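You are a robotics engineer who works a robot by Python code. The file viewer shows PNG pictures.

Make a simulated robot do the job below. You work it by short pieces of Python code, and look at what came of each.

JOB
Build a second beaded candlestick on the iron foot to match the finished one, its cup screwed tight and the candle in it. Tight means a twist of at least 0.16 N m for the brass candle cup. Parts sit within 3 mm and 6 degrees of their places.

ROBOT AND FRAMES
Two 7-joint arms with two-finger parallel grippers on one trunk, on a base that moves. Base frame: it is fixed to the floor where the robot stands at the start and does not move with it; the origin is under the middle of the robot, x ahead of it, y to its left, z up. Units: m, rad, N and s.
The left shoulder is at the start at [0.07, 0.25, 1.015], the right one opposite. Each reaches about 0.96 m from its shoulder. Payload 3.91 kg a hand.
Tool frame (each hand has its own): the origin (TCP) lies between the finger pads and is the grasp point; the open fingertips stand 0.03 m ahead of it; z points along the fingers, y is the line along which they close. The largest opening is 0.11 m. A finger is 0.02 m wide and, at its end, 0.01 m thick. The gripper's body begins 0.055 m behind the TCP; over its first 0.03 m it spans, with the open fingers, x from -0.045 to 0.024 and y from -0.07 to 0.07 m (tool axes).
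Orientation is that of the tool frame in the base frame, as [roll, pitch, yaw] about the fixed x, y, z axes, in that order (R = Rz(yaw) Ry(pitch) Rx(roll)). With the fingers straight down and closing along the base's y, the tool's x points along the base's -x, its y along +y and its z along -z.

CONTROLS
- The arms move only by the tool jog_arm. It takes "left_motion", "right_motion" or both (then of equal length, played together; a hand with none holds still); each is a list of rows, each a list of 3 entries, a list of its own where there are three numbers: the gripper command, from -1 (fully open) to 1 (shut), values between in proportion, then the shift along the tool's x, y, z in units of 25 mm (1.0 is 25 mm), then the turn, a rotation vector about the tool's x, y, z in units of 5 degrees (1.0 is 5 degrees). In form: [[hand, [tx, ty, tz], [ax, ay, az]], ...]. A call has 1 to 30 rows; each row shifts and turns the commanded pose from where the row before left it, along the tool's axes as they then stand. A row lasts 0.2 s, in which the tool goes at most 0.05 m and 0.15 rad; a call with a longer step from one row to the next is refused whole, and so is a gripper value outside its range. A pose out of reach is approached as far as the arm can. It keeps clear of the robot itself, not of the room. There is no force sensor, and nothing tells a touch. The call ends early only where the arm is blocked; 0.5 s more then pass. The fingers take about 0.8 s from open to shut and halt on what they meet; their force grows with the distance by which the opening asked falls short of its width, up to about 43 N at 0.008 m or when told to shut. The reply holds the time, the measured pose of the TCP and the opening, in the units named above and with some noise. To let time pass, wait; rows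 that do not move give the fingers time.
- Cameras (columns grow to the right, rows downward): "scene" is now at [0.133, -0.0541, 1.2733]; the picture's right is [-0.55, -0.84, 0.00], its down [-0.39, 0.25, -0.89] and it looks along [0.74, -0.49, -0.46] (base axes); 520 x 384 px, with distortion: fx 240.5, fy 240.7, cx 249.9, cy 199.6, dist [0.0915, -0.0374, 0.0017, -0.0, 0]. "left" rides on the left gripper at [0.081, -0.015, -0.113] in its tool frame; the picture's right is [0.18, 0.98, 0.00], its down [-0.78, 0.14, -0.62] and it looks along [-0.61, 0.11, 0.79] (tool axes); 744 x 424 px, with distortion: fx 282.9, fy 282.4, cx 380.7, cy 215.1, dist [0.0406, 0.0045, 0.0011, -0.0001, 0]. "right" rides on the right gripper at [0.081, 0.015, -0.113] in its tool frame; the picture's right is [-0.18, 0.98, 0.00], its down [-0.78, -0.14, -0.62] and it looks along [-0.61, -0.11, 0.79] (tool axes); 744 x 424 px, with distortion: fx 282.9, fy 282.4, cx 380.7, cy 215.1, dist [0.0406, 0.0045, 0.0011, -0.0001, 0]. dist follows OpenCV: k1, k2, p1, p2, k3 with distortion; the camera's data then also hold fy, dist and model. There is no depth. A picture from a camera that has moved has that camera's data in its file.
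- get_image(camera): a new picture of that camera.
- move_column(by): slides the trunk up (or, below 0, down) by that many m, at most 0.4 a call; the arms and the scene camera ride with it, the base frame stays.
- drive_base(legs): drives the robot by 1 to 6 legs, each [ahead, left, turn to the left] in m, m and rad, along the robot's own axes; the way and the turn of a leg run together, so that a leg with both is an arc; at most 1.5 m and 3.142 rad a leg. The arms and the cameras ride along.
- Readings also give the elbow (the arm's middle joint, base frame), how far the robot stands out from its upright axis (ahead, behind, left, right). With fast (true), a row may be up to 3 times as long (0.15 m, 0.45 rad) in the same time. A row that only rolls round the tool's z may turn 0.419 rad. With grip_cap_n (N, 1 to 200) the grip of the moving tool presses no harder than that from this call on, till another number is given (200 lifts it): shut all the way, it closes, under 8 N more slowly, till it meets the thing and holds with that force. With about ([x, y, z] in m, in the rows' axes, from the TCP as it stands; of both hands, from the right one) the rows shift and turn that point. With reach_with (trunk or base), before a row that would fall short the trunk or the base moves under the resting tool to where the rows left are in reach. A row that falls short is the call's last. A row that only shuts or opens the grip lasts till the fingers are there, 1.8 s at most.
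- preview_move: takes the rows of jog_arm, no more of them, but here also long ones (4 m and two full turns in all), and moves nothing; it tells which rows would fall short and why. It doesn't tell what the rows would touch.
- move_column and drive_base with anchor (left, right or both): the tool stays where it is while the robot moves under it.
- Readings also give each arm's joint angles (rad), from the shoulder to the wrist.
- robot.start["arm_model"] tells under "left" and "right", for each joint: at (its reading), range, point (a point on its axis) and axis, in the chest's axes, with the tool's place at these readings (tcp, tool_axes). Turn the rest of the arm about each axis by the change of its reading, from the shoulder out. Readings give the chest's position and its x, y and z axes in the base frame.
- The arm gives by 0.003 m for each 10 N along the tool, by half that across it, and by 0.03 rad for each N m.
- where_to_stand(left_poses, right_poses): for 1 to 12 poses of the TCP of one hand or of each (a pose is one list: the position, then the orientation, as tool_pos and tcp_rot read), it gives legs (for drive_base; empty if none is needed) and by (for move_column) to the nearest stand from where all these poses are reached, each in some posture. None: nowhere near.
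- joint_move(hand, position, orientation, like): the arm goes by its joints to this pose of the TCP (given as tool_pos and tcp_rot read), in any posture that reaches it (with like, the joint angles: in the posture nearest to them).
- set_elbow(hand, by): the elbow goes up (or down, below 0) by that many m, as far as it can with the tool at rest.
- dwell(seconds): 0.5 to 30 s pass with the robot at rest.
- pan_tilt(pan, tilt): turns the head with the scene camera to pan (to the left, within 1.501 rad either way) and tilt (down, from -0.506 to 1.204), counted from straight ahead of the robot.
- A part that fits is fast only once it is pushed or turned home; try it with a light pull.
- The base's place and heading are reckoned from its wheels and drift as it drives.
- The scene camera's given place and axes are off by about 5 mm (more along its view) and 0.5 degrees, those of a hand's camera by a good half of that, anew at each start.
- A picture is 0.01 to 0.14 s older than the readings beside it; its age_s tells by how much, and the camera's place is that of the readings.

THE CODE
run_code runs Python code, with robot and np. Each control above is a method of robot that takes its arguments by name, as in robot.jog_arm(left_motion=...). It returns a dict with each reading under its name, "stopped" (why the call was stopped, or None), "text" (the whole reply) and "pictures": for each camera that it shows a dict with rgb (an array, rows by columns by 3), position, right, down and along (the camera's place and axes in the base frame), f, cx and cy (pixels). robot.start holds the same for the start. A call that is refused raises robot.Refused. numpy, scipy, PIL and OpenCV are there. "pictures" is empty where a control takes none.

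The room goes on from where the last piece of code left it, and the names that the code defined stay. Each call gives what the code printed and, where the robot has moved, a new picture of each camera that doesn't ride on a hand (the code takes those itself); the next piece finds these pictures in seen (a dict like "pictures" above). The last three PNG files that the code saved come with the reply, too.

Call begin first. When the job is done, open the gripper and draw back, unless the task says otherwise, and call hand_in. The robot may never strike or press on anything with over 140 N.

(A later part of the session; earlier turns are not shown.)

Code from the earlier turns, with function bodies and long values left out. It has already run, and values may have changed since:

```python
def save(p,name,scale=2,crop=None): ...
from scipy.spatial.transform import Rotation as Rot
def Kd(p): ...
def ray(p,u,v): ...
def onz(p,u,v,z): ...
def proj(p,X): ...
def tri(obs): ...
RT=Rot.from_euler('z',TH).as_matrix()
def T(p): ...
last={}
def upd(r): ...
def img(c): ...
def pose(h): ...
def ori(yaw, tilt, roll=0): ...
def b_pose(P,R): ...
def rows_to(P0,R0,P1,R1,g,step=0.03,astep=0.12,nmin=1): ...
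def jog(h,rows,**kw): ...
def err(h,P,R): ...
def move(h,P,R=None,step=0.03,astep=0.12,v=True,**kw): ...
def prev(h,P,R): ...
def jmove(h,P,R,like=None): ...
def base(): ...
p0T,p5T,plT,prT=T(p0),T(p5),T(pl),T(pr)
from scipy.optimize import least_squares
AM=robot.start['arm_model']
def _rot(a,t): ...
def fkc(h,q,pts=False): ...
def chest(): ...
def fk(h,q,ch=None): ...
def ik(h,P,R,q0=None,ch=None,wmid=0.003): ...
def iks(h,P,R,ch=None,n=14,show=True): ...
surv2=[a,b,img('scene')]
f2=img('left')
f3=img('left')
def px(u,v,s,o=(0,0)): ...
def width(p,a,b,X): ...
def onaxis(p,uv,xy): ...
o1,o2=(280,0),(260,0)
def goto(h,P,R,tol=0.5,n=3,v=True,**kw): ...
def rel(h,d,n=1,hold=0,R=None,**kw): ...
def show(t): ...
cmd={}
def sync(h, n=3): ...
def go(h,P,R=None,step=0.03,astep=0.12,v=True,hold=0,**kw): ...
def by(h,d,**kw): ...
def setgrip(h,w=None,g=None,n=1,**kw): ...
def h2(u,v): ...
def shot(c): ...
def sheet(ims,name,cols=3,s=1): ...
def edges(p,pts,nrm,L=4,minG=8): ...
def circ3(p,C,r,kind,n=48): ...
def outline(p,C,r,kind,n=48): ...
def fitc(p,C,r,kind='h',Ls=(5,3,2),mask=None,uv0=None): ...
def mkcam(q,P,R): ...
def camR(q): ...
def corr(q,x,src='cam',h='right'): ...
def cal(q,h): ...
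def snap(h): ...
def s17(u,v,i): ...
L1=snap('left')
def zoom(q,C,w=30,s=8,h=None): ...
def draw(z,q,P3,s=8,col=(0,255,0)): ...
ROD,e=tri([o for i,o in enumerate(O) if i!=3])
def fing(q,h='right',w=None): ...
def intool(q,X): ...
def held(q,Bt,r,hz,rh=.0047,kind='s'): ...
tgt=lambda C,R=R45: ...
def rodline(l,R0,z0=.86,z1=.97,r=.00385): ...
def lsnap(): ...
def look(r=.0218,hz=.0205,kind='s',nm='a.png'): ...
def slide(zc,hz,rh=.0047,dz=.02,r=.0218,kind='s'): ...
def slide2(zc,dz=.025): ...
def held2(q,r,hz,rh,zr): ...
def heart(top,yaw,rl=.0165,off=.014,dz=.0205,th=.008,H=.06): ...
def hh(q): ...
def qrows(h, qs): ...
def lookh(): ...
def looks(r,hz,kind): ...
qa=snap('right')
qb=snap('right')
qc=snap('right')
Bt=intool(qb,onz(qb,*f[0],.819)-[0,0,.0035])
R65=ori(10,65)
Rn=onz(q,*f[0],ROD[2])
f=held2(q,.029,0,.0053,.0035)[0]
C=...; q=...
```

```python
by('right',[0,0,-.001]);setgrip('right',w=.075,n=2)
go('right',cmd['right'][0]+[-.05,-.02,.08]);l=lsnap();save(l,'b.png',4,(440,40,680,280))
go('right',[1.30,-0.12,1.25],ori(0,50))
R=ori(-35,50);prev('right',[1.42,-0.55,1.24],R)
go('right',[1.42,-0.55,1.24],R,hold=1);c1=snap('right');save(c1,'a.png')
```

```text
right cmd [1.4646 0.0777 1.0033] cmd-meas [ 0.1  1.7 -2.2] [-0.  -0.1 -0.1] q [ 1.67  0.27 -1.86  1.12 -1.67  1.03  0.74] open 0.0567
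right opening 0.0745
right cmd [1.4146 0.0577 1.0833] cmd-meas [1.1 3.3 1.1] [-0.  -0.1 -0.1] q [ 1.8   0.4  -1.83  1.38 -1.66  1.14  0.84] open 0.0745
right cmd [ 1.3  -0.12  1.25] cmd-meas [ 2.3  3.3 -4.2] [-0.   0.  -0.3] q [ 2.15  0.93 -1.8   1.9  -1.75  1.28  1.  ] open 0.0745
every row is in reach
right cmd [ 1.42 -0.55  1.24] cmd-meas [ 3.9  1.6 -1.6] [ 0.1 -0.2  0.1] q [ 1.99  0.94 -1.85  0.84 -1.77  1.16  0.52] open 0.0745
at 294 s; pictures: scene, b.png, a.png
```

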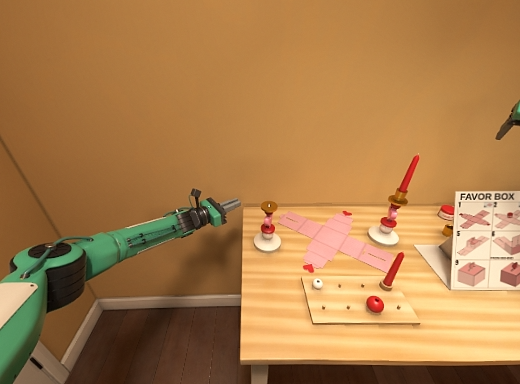

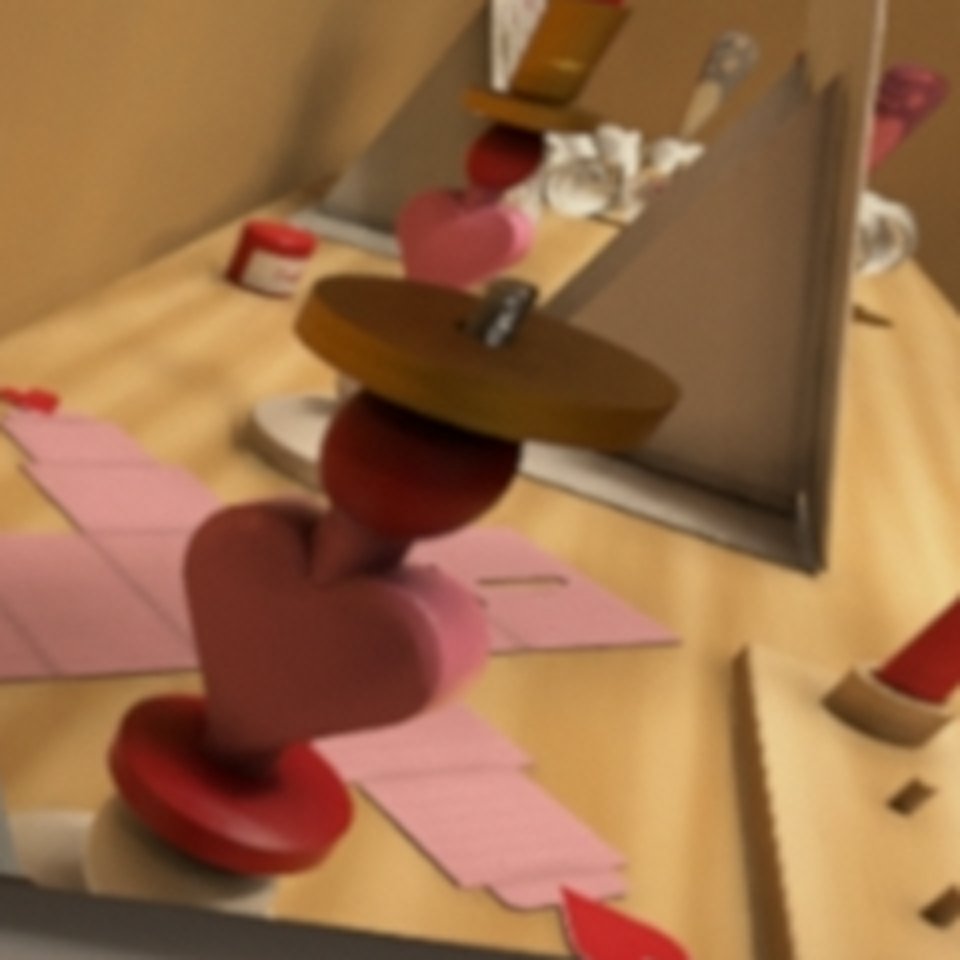

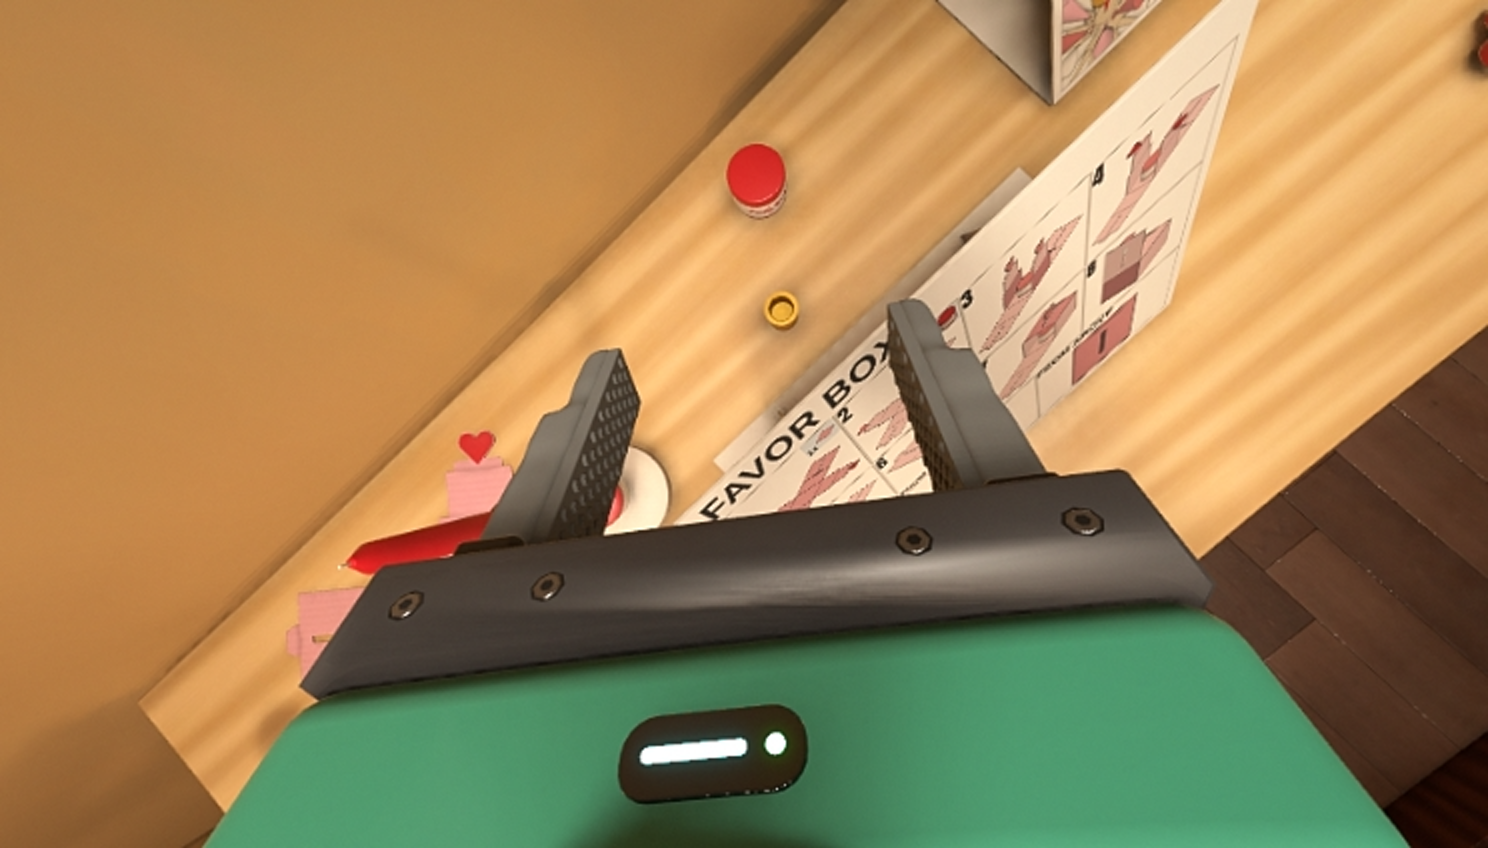

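```python
go('right',[1.44,-0.44,1.24],ori(-20,50),hold=1);c2=snap('right');save(c2,'a.png')
sv=cal(surv2[0],'right');sc=img('scene')
print('cup',tri([(c1,*h2(781,309)),(f3,*px(540,630,4,o2)),(f2,*px(594,420,4,o2))]))
print('signTL',tri([(sv,*h2(1196,211)),(L1,*h2(1288,47)),(surv2[2],457,209),(sc,454.5,191)]))
print('signTR',tri([(p5T,501,169),(L1,*h2(1326,34))]))
print('base corners',onz(c1,*h2(717,458),.801),onz(c1,*h2(1019,168),.801),onz(c1,*h2(1171,306),.801),'sign2',onz(c1,*h2(1054,104),.801),onz(c1,*h2(938,0),.801),'jar',onz(c1,*h2(756,175),.85))
print('table back',onz(c1,*h2(139,704),.8),onz(c1,*h2(850,0),.8))
```

```text
right cmd [ 1.44 -0.44  1.24] cmd-meas [ 3.7  1.9 -1.3] [ 0.1  0.1 -0. ] q [ 2.01  0.94 -1.86  1.06 -1.7   1.13  0.48] open 0.0745
cup (array([ 1.522 , -0.6199,  0.8449]), [array([-0.2, -0.4]), array([0.6, 0.9]), array([-0.3, -0.8])])
signTL (array([ 1.4369, -0.4739,  1.054 ]), [array([ 0.9, -4. ]), array([1.7, 3.6]), array([-1.2,  0.4]), array([ 0.9, -1.3])])
signTR (array([ 1.3997, -0.8479,  1.083 ]), [array([ 0.2, -1.9]), array([-0.4,  2.8])])
base corners [ 1.4644 -0.4707  0.801 ] [ 1.4672 -0.8852  0.801 ] [ 1.2727 -0.8872  0.801 ] sign2 [ 1.489 -0.949  0.801] [ 1.6446 -0.9453  0.801 ] jar [ 1.6297 -0.6896  0.85  ]
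table back [1.7023 0.1688 0.8   ] [ 1.7101 -0.8888  0.8   ]
at 296 s; pictures: scene, a.png
```

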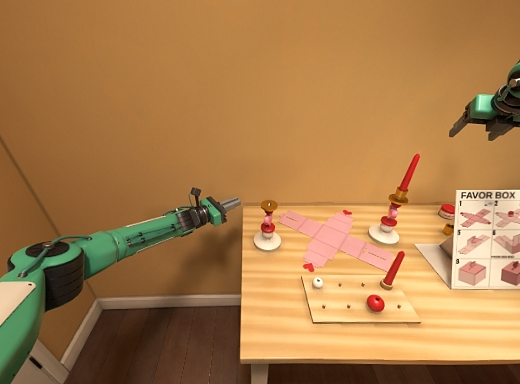

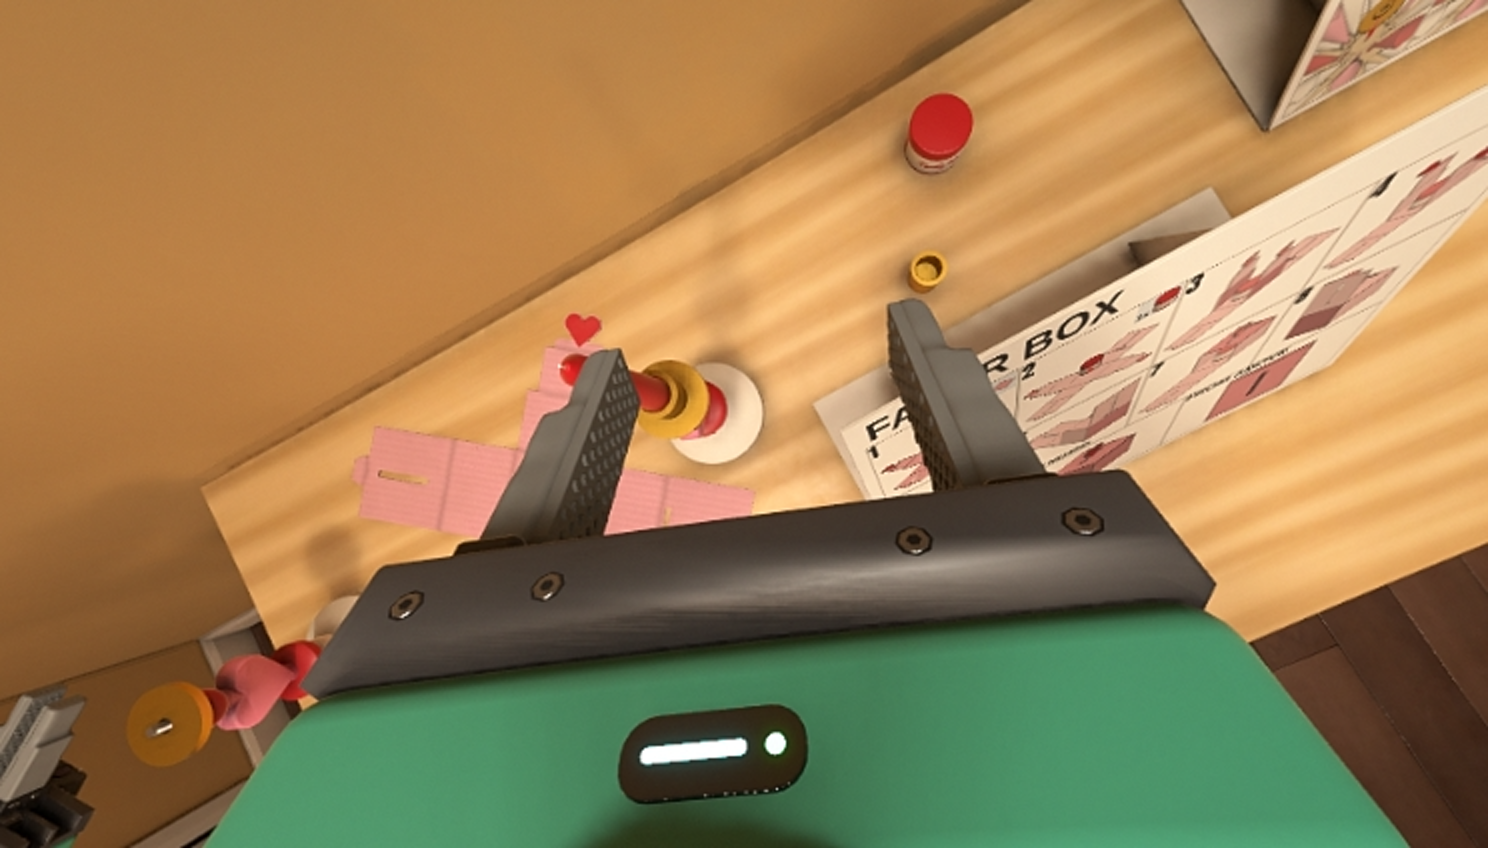

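```python
print('signTL',tri([(c2,*h2(841,431)),(L1,*h2(1288,47)),(sc,454.5,191)]))
CUP,e=tri([(c1,*h2(781,309)),(c2,*h2(928,269)),(f3,*px(540,630,4,o2))]);print(CUP,e)
go('left',[1.42,0.33,1.05],ori(-45,10))
go('left',[1.22,0.36,1.20],ori(-25,30))
go('right',[1.25,-0.25,1.25],ori(0,60))
go('right',[1.08,-0.12,1.15],ori(0,90),hold=1);q=snap('right');save(q,'a.png');qbase=q
print(base(),chest()[0])
```

```text
signTL (array([ 1.4328, -0.4674,  1.0556]), [array([-2.9, -6.3]), array([5.5, 2.8]), array([-0.2, -1. ])])
[ 1.5218 -0.618   0.8465] [array([-0.9,  0.2]), array([ 0.7, -0.8]), array([0.6, 0.5])]
left cmd [1.42 0.33 1.05] cmd-meas [ 1.8  1.2 -2.5] [ 0.1  0.  -0.2] q [ 1.41  0.87 -1.66  1.58  0.65  0.06 -2.34] open 0.0093
left cmd [1.22 0.36 1.2 ] cmd-meas [-0.7  3.4  0.6] [0.2 0.3 0.1] q [ 1.69  1.16 -1.45  2.31  0.96 -0.96 -2.19] open 0.0093
right cmd [ 1.25 -0.25  1.25] cmd-meas [2.3 1.4 0.1] [0.2 0.  0.2] q [ 2.17  1.18 -1.78  1.87 -1.59  1.43  0.68] open 0.0745
right cmd [ 1.08 -0.12  1.15] cmd-meas [ 3.3  0.2 -1.8] [0.3 0.2 0.2] q [ 2.12  1.09 -1.8   2.25 -1.22  1.62  1.13] open 0.0745
(array([0.6561, 0.1557, 0.    ]), -0.008000000000000007) [0.6603 0.1505 1.2159]
at 305 s; pictures: scene, a.png
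```

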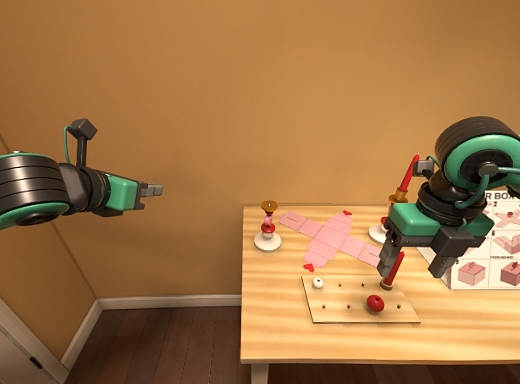

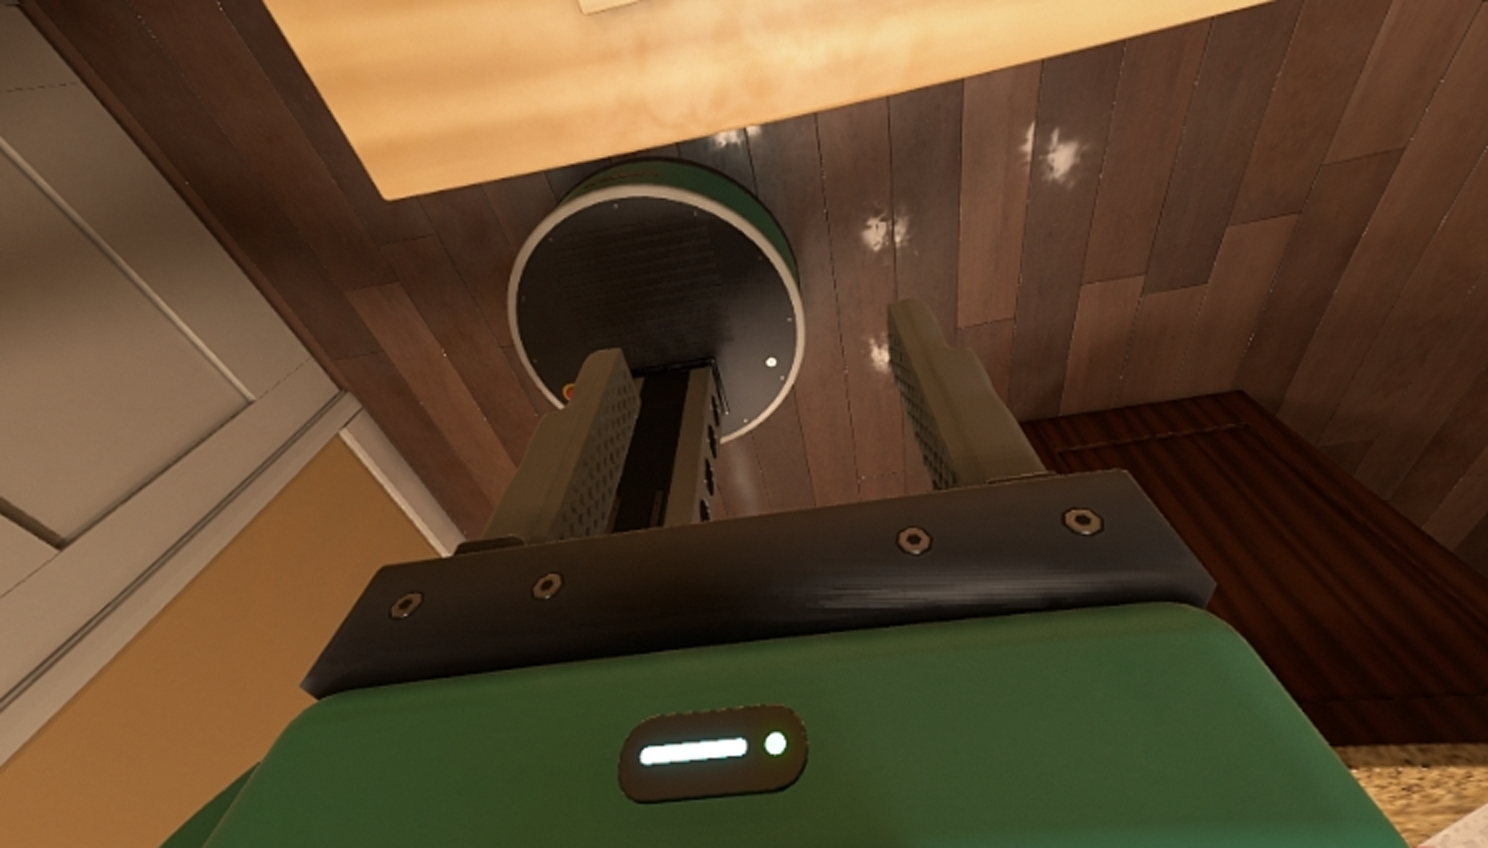

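```python
R90=ori(0,90)
def segd(a,b,c,d):
    s=np.linspace(0,1,60)[:,None];A=a+(b-a)*s;u=d-c;t=np.clip((A-c)@u/(u@u),0,1)[:,None];return np.linalg.norm(A-(c+u*t),axis=1).min()
SG=(np.array([1.433,-0.467,1.06]),np.array([1.433,-0.89,1.06]));FC=(np.array([1.503,-.371,.8]),np.array([1.503,-.371,1.145]))
def ikq3(h,P,R,q3,q0,ch):
    c,Rc=ch;Pc=Rc.T@(np.array(P)-c);Rr=Rc.T@R;lo,hi=np.array(AM[h]['range']).T
    def f(q):
        p,r=fkc(h,q);return np.r_[(p-Pc)*3,Rot.from_matrix(r@Rr.T).as_rotvec(),(q[2]-q3)]
    s=least_squares(f,np.clip(q0,lo+1e-3,hi-1e-3),bounds=(lo,hi),max_nfev=60);return s.x,np.linalg.norm(s.fun),np.min(np.minimum(s.x-lo,hi-s.x))
G=np.array([1.522,-0.619,0.85])
for n_,t_,hdg in((.95,-.35,0),(1.0,-.35,0),(.95,-.40,20),(.95,-.25,0),(.95,-.45,0)):
  for cz in(1.25,1.35,1.45):
    ch=(np.array([n_,t_,cz]),Rot.from_euler('z',hdg,degrees=True).as_matrix());s=''
    for q3 in(-1.6,-2.0,-2.35):
        q,e,m=ikq3('right',G,R90,q3,[1.6,.6,q3,1.5,-1.3,1.,.5],ch)
        if e<.01:
            J=fk('right',q,ch)[2];s+=' | q3 %.1f sign %.3f cand %.2f m %.2f'%(q3,segd(J[3],J[5],*SG),segd(J[3],J[5],*FC),m)
    print(n_,t_,hdg,cz,s)
```

```text
0.95 -0.35 0 1.25  | q3 -1.6 sign 0.018 cand 0.25 m 0.71 | q3 -2.0 sign 0.042 cand 0.25 m 0.57 | q3 -2.4 sign 0.058 cand 0.25 m 0.22
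0.95 -0.35 0 1.35  | q3 -1.6 sign 0.031 cand 0.25 m 0.85 | q3 -2.0 sign 0.052 cand 0.25 m 0.57 | q3 -2.4 sign 0.065 cand 0.25 m 0.22
0.95 -0.35 0 1.45  | q3 -1.6 sign 0.042 cand 0.25 m 0.87 | q3 -2.0 sign 0.058 cand 0.25 m 0.57 | q3 -2.4 sign 0.069 cand 0.25 m 0.22
1.0 -0.35 0 1.25  | q3 -1.6 sign 0.021 cand 0.25 m 0.68 | q3 -2.0 sign 0.046 cand 0.25 m 0.57 | q3 -2.4 sign 0.064 cand 0.25 m 0.22
1.0 -0.35 0 1.35  | q3 -1.6 sign 0.036 cand 0.25 m 0.84 | q3 -2.0 sign 0.057 cand 0.25 m 0.57 | q3 -2.4 sign 0.071 cand 0.25 m 0.22
1.0 -0.35 0 1.45  | q3 -1.6 sign 0.046 cand 0.25 m 0.78 | q3 -2.0 sign 0.063 cand 0.25 m 0.57 | q3 -2.4 sign 0.075 cand 0.25 m 0.22
0.95 -0.4 20 1.25  | q3 -1.6 sign 0.042 cand 0.25 m 0.59 | q3 -2.0 sign 0.055 cand 0.25 m 0.57 | q3 -2.4 sign 0.066 cand 0.25 m 0.22
0.95 -0.4 20 1.35  | q3 -1.6 sign 0.056 cand 0.25 m 0.77 | q3 -2.0 sign 0.068 cand 0.25 m 0.57 | q3 -2.4 sign 0.077 cand 0.25 m 0.22
0.95 -0.4 20 1.45  | q3 -1.6 sign 0.064 cand 0.25 m 0.82 | q3 -2.0 sign 0.075 cand 0.25 m 0.57 | q3 -2.4 sign 0.081 cand 0.25 m 0.22
0.95 -0.25 0 1.25  | q3 -1.6 sign 0.017 cand 0.25 m 0.77 | q3 -2.0 sign 0.034 cand 0.25 m 0.57 | q3 -2.4 sign 0.049 cand 0.25 m 0.22
0.95 -0.25 0 1.35  | q3 -1.6 sign 0.031 cand 0.25 m 0.91 | q3 -2.0 sign 0.047 cand 0.25 m 0.57 | q3 -2.4 sign 0.059 cand 0.25 m 0.22
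0.95 -0.25 0 1.45  | q3 -1.6 sign 0.042 cand 0.25 m 0.97 | q3 -2.0 sign 0.055 cand 0.25 m 0.57 | q3 -2.4 sign 0.065 cand 0.25 m 0.22
0.95 -0.45 0 1.25  | q3 -1.6 sign 0.019 cand 0.25 m 0.66 | q3 -2.0 sign 0.050 cand 0.25 m 0.57 | q3 -2.4 sign 0.067 cand 0.25 m 0.22
0.95 -0.45 0 1.35  | q3 -1.6 sign 0.032 cand 0.25 m 0.78 | q3 -2.0 sign 0.057 cand 0.25 m 0.57 | q3 -2.4 sign 0.071 cand 0.25 m 0.22
0.95 -0.45 0 1.45  | q3 -1.6 sign 0.042 cand 0.25 m 0.80 | q3 -2.0 sign 0.061 cand 0.25 m 0.57 | q3 -2.4 sign 0.072 cand 0.25 m 0.22
at 305 s; pictures: none, as the robot has not moved
```

```python
def resync(h):
    cmd[h]=pose(h)
def ride(fn):
    # keep the tracked commands attached to the chest while base or trunk move
    off={h:(cmd[h][0]-pose(h)[0]) for h in cmd}
    r=upd(fn())
    for h in cmd: cmd[h]=pose(h)
    print(base(),'chest',chest()[0],'L',pose('left')[0],'R',pose('right')[0]);return r
ride(lambda:robot.move_column(by=0.27))
ride(lambda:robot.drive_base(legs=[[0.05,-0.56,0]]))
ride(lambda:robot.drive_base(legs=[[0.22,0,0],[0,0,0.53]]))
upd(robot.pan_tilt(pan=-0.8,tilt=0.75))
save(img('scene'),'a.png')
```

```text
(array([0.6561, 0.1557, 0.    ]), -0.008000000000000007) chest [0.6621 0.1522 1.4826] L [1.2214 0.3557 1.4686] R [ 1.0785 -0.1215  1.4207]
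(array([ 0.7005, -0.4148,  0.    ]), -0.019000000000000017) chest [ 0.7046 -0.4181  1.4823] L [ 1.2656 -0.2198  1.4708] R [ 1.1168 -0.6961  1.4204]
(array([ 0.9301, -0.4186,  0.    ]), 0.523) chest [ 0.9304 -0.4207  1.4821] L [1.3092 0.0411 1.4701] R [ 1.4271 -0.4452  1.4213]
at 319 s; pictures: scene, a.png
```

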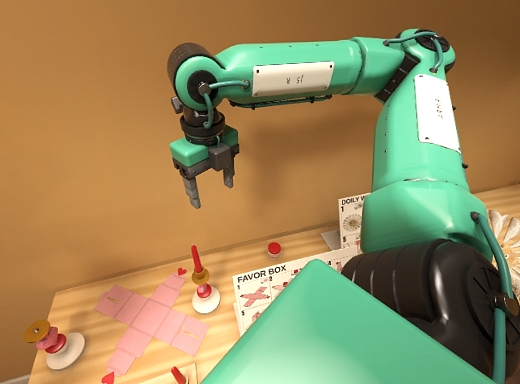

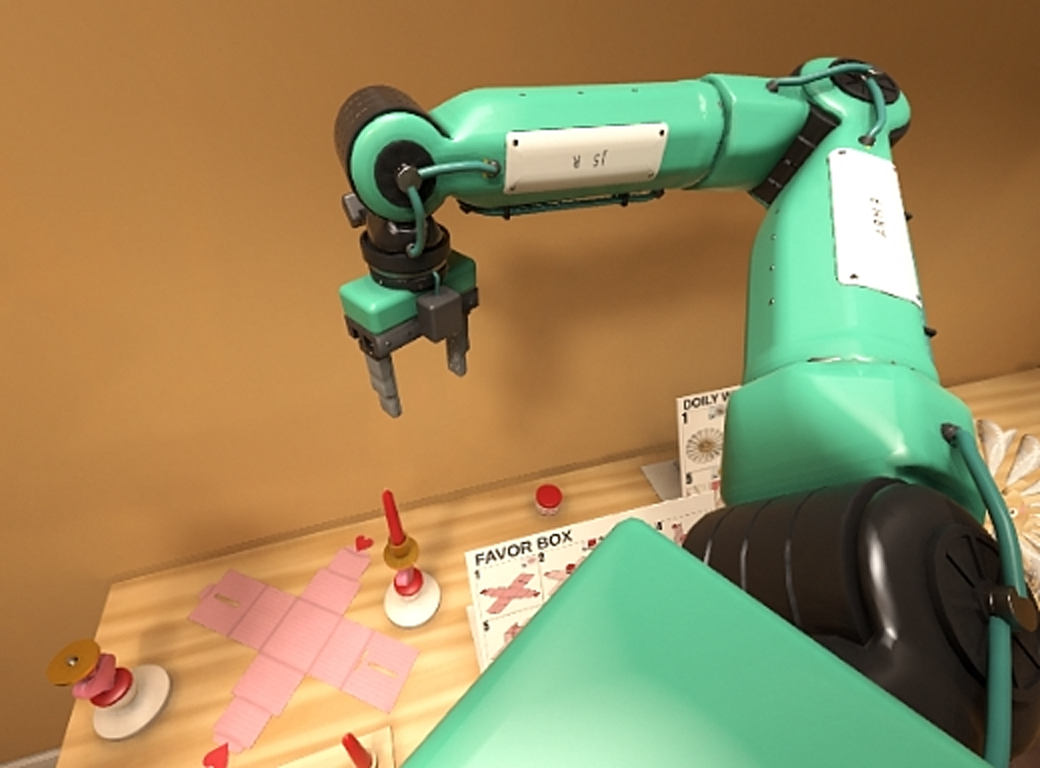

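```python
sync('right',2);sync('left',1)
setgrip('right',w=.055)
prev('right',[1.522,-0.619,1.22],R90)
go('right',[1.522,-0.619,1.22],R90,hold=1);q=snap('right');save(q,'a.png')
print('elbow',RT.T@np.array(last['right_elbow']))
prev('left',[1.42,-0.13,1.25],ori(-75,10))
go('left',[1.42,-0.13,1.25],ori(-75,10));save(snap('left'),'b.png')
```

```text
right opening 0.0553
every row is in reach
right cmd [ 1.522 -0.619  1.22 ] cmd-meas [-0.9  1.2  1.3] [ 0.1 -0.1 -0.1] q [ 1.79  1.54 -2.    2.11 -1.68  1.39  1.1 ] open 0.0553
elbow [ 1.333  -0.9339  1.4794]
every row is in reach
left cmd [ 1.42 -0.13  1.25] cmd-meas [ 0.5 -1.3  1.1] [ 0.2 -0.2 -0.1] q [ 1.55  0.56 -2.08  1.52  0.23  0.87 -2.11] open 0.0093
at 331 s; pictures: scene, a.png, b.png
```

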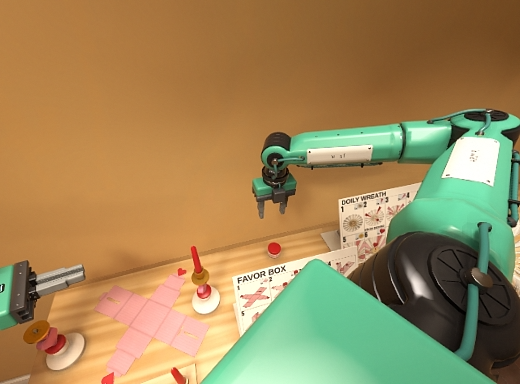

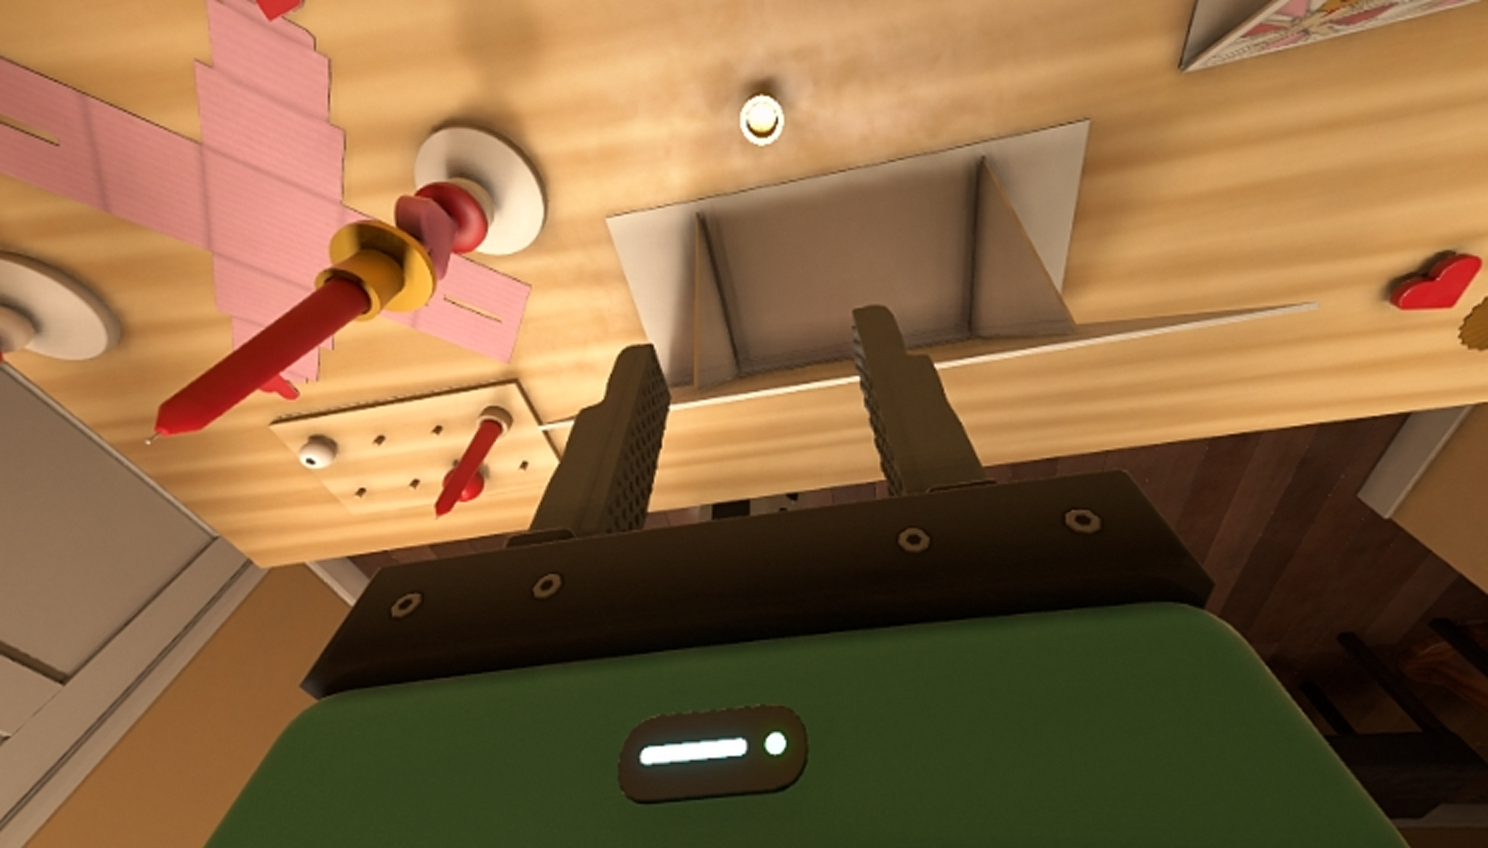

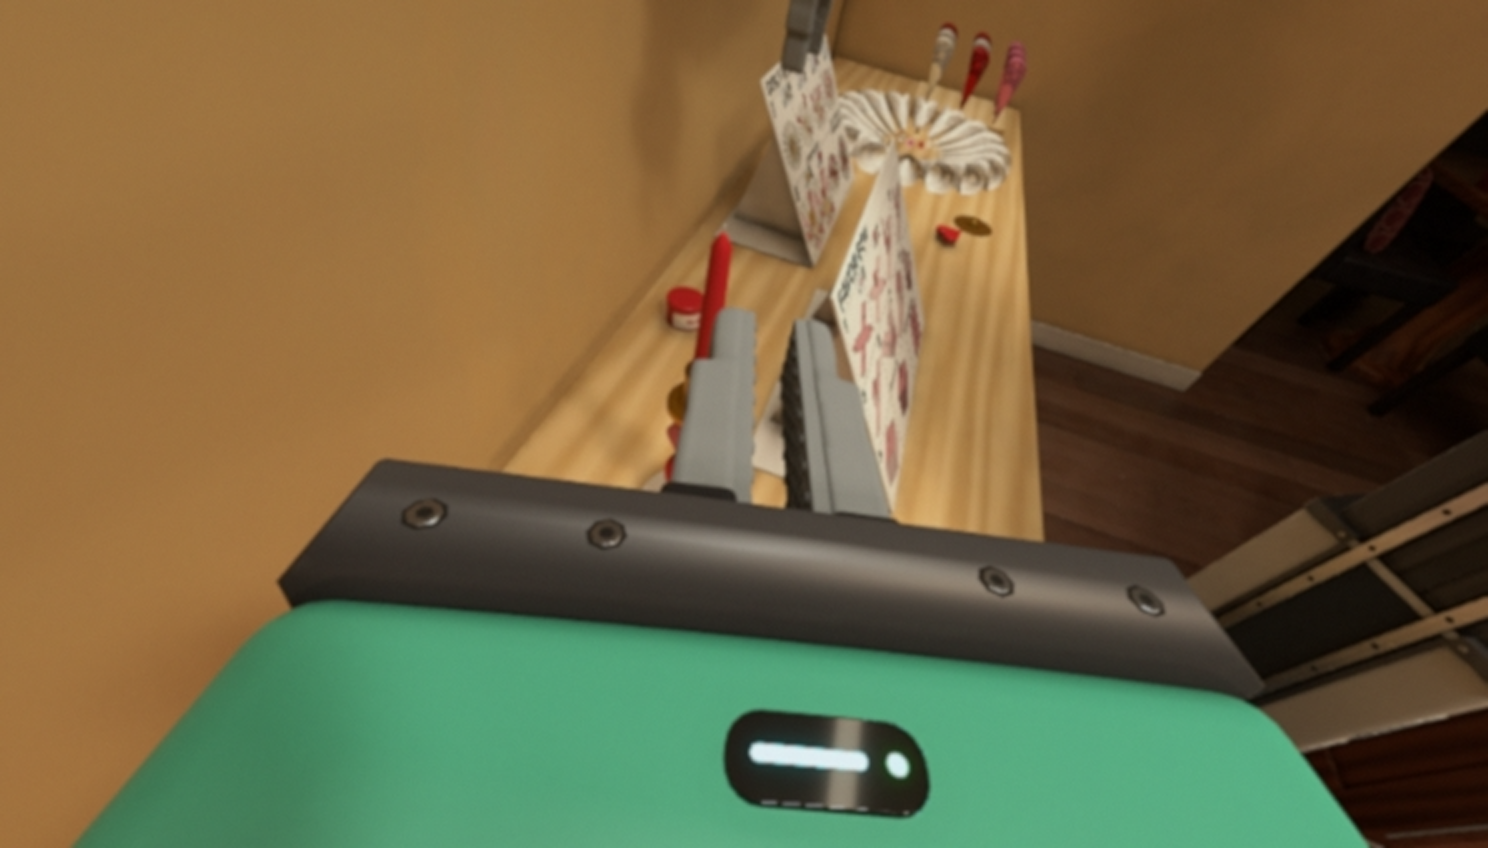

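```python
l=snap('left')
TL=tri([(q,*h2(540,428)),(l,*h2(831,296))]);TR=tri([(q,*h2(1316,304)),(l,*h2(895,143))]);print(TL,TR)
SG=(TL[0],TR[0]);CUP=onz(q,*h2(762,120),.843);print(CUP,'fin',onz(q,*h2(479,190),.815))
def clr():
    J=fk('right',last['right_joint angles'])[2];print('forearm-sign %.3f'%segd(J[3],J[5],*SG),'elbow',J[3],'wrist',J[5],'chest',chest()[0])
go('right',[CUP[0],CUP[1],1.08],R90);clr()
go('right',[CUP[0],CUP[1],0.97],R90,step=.02,hold=1);clr();qq=snap('right');save(qq,'a.png');save(snap('left'),'b.png',4,(300,0,520,220))
```

```text
(array([ 1.4257, -0.4741,  1.0674]), [array([0.6, 1.1]), array([-0.8,  0.2])]) (array([ 1.4228, -0.891 ,  1.0622]), [array([1.5, 2.6]), array([-1. ,  0.6])])
[ 1.524  -0.6256  0.843 ] fin [ 1.5086 -0.3775  0.815 ]
right cmd [ 1.524  -0.6256  1.08  ] cmd-meas [-0.5 -1.4  1.2] [ 0.1 -0.1 -0.1] q [ 1.51  1.41 -2.12  1.97 -1.84  1.02  1.16] open 0.0553
forearm-sign 0.229 elbow [ 1.379  -0.9018  1.4702] wrist [ 1.5223 -0.6229  1.2726] chest [ 0.9329 -0.4194  1.4849]
right cmd [ 1.524  -0.6256  0.97  ] cmd-meas [ 1.6 -1.1  1.9] [ 0.1 -0.2 -0.1] q [ 1.27  1.24 -2.13  1.77 -1.92  0.78  1.23] open 0.0553
forearm-sign 0.136 elbow [ 1.4165 -0.8588  1.4297] wrist [ 1.5194 -0.6236  1.1625] chest [ 0.9311 -0.4215  1.4828]
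at 334 s; pictures: scene, a.png, b.png
```

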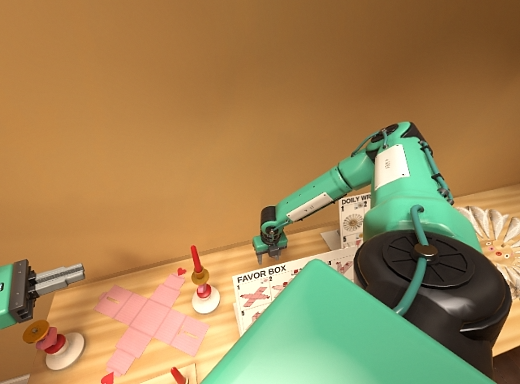

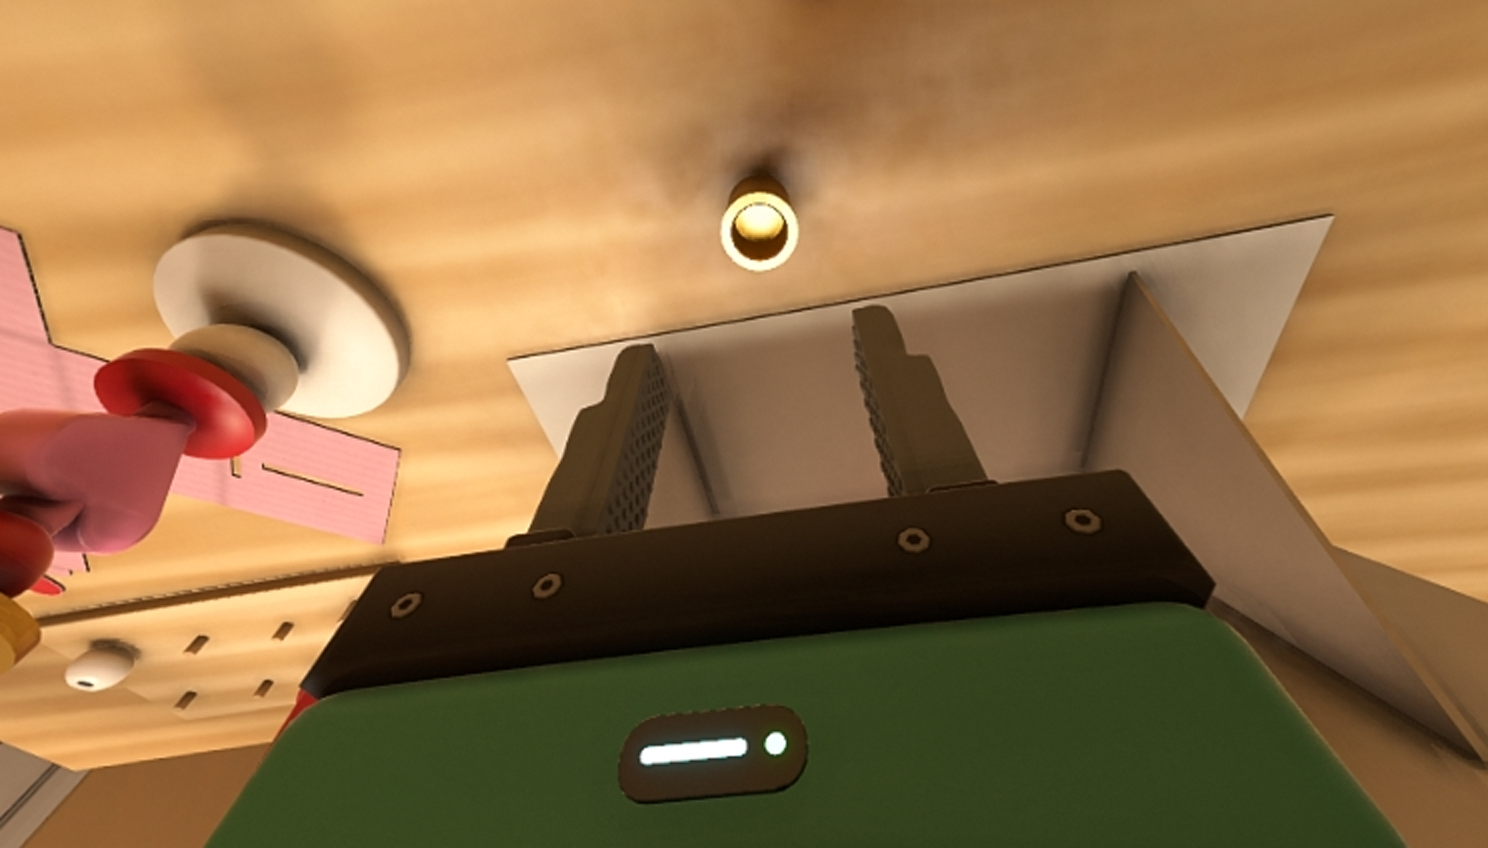

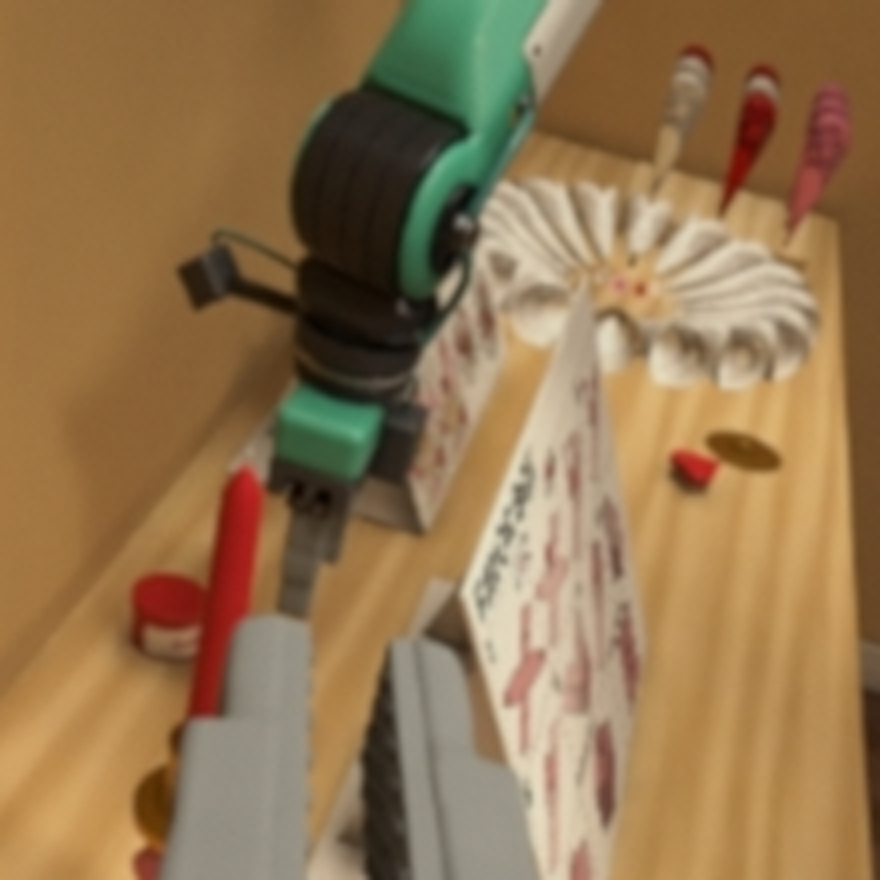

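```python
go('right',[CUP[0],CUP[1],0.90],R90,step=.015,hold=1);clr();q3_=snap('right')
O_=[]
for q_ in(q,qq,q3_):
    f=fitc(q_,onz(qq,*h2(760,231),.843),.016);print(f);O_.append((q_,*f[0]))
CT,e=tri(O_);print(CT,e)
for q_ in(qq,q3_):print(fitc(q_,CT,.016),fitc(q_,CT,.0115))
z=zoom(q3_,CT,45,8);draw(z,q3_,np.r_[circ3(q3_,CT,.016,'h'),circ3(q3_,[CT[0],CT[1],.80],.015,'h'),circ3(q3_,CT-[0,0,.025],.0115,'h')],8);save(z[0],'a.png',1)
save(snap('left'),'b.png',4,(300,0,520,220))
```

```text
right cmd [ 1.524  -0.6256  0.9   ] cmd-meas [ 1.4 -1.6  0.1] [ 0.1 -0.2 -0.1] q [ 1.13  1.12 -2.12  1.6  -1.93  0.65  1.24] open 0.0553
forearm-sign 0.100 elbow [ 1.4329 -0.8259  1.3919] wrist [ 1.5208 -0.6252  1.0931] chest [ 0.9313 -0.4212  1.4828]
(array([380.7775,  57.9437]), np.float64(-1.5200944649424624), np.float64(0.6041666666666666))
(array([379.3   , 116.1493]), np.float64(0.05740458536810263), np.float64(1.0))
(array([379.5417, 153.5866]), np.float64(-0.33979090520706423), np.float64(0.9375))
[ 1.527 -0.626  0.847] [array([-0.1,  0. ]), array([-0.1, -0. ]), array([0.2, 0. ])]
(array([379.3008, 116.1731]), np.float64(-0.21943297799320766), np.float64(1.0)) (array([379.4073, 116.5132]), np.float64(-0.22888535088051248), np.float64(0.7708333333333334))
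(array([379.5522, 153.6306]), np.float64(-0.7513963111485512), np.float64(0.9375)) (array([379.5511, 153.7742]), np.float64(-0.10107221315554948), np.float64(0.875))
at 335 s; pictures: scene, a.png, b.png
```

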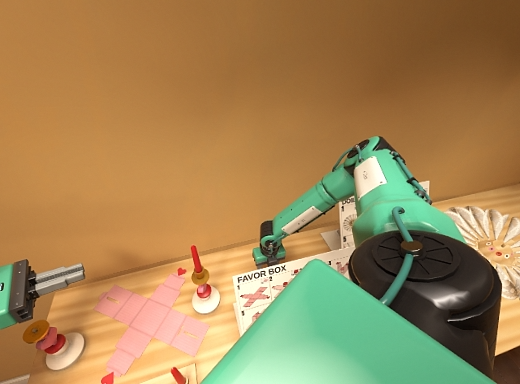

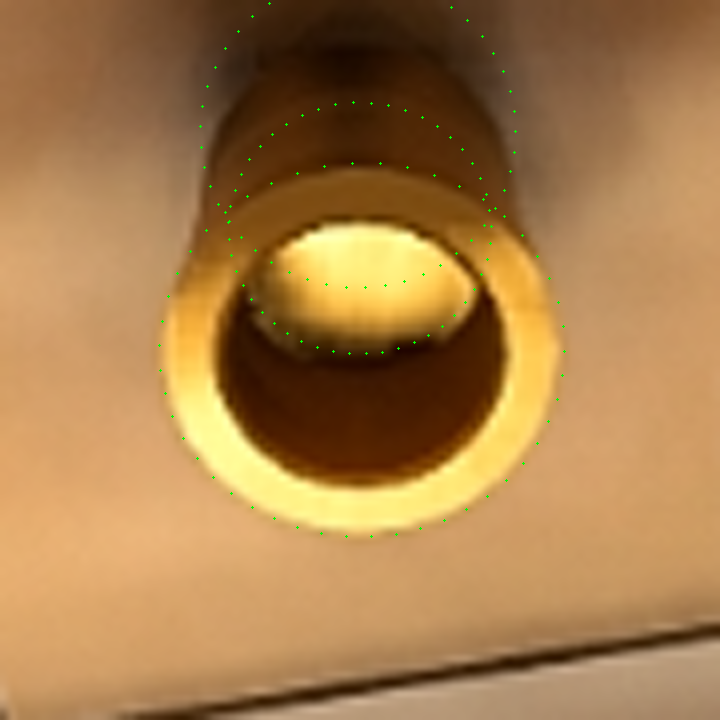

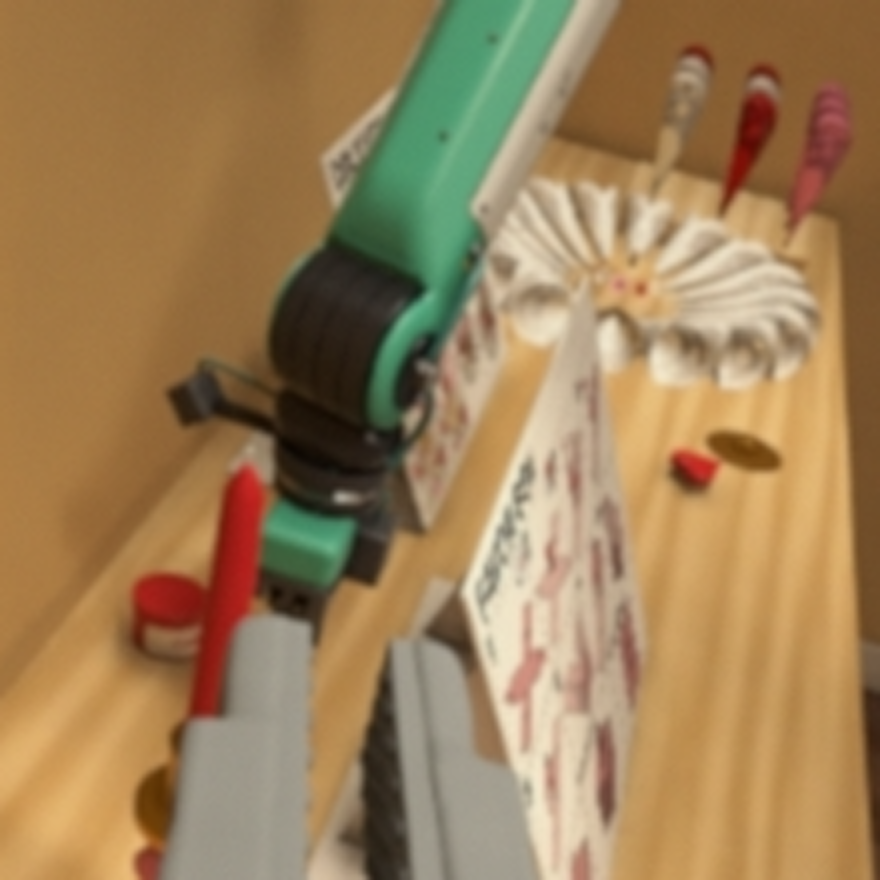

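```python
for dt in(.05,-.05):
    go('right',[CT[0],CT[1]+dt,0.90],R90,step=.015,hold=1,v=False);q_=snap('right');f=fitc(q_,CT,.0156);print(f);O_.append((q_,*f[0]))
CT,e=tri(O_[1:]);print(CT,e)
go('right',[CT[0],CT[1],0.90],R90,step=.015,v=False)
go('right',[CT[0],CT[1],0.865],R90,step=.01,hold=1);clr();q_=snap('right')
f=fitc(q_,CT,.0156);X_=onz(q_,*f[0],CT[2]);print(f,X_,intool(q_,X_))
z=zoom(q_,CT,90,5,70);draw(z,q_,circ3(q_,X_,.0156,'h'),5);draw(z,q_,fing(q_),5,(0,0,255));save(z[0],'a.png',1)
save(snap('left'),'b.png',4,(300,0,520,220))
```

```text
(array([457.1831, 148.3168]), np.float64(-3.347621630051085), np.float64(0.4375))
(array([305.8175, 170.7834]), np.float64(-2.3630888824471397), np.float64(0.3333333333333333))
[ 1.5253 -0.6256  0.8432] [array([-0.2,  0.6]), array([ 0. , -0.1]), array([ 0.2, -1.5]), array([0.1, 0.8])]
right cmd [ 1.5253 -0.6256  0.865 ] cmd-meas [ 1.  -0.2  2. ] [ 0.1 -0.2 -0.1] q [ 1.06  1.05 -2.12  1.5  -1.91  0.58  1.23] open 0.0553
forearm-sign 0.093 elbow [ 1.4392 -0.8064  1.369 ] wrist [ 1.5235 -0.626   1.0565] chest [ 0.9323 -0.4206  1.4822]
(array([378.2468, 182.7657]), np.float64(0.19158534990862644), np.float64(0.875)) [ 1.5265 -0.6258  0.8432] [0.0023 0.0007 0.0201]
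at 341 s; pictures: scene, a.png, b.png
```

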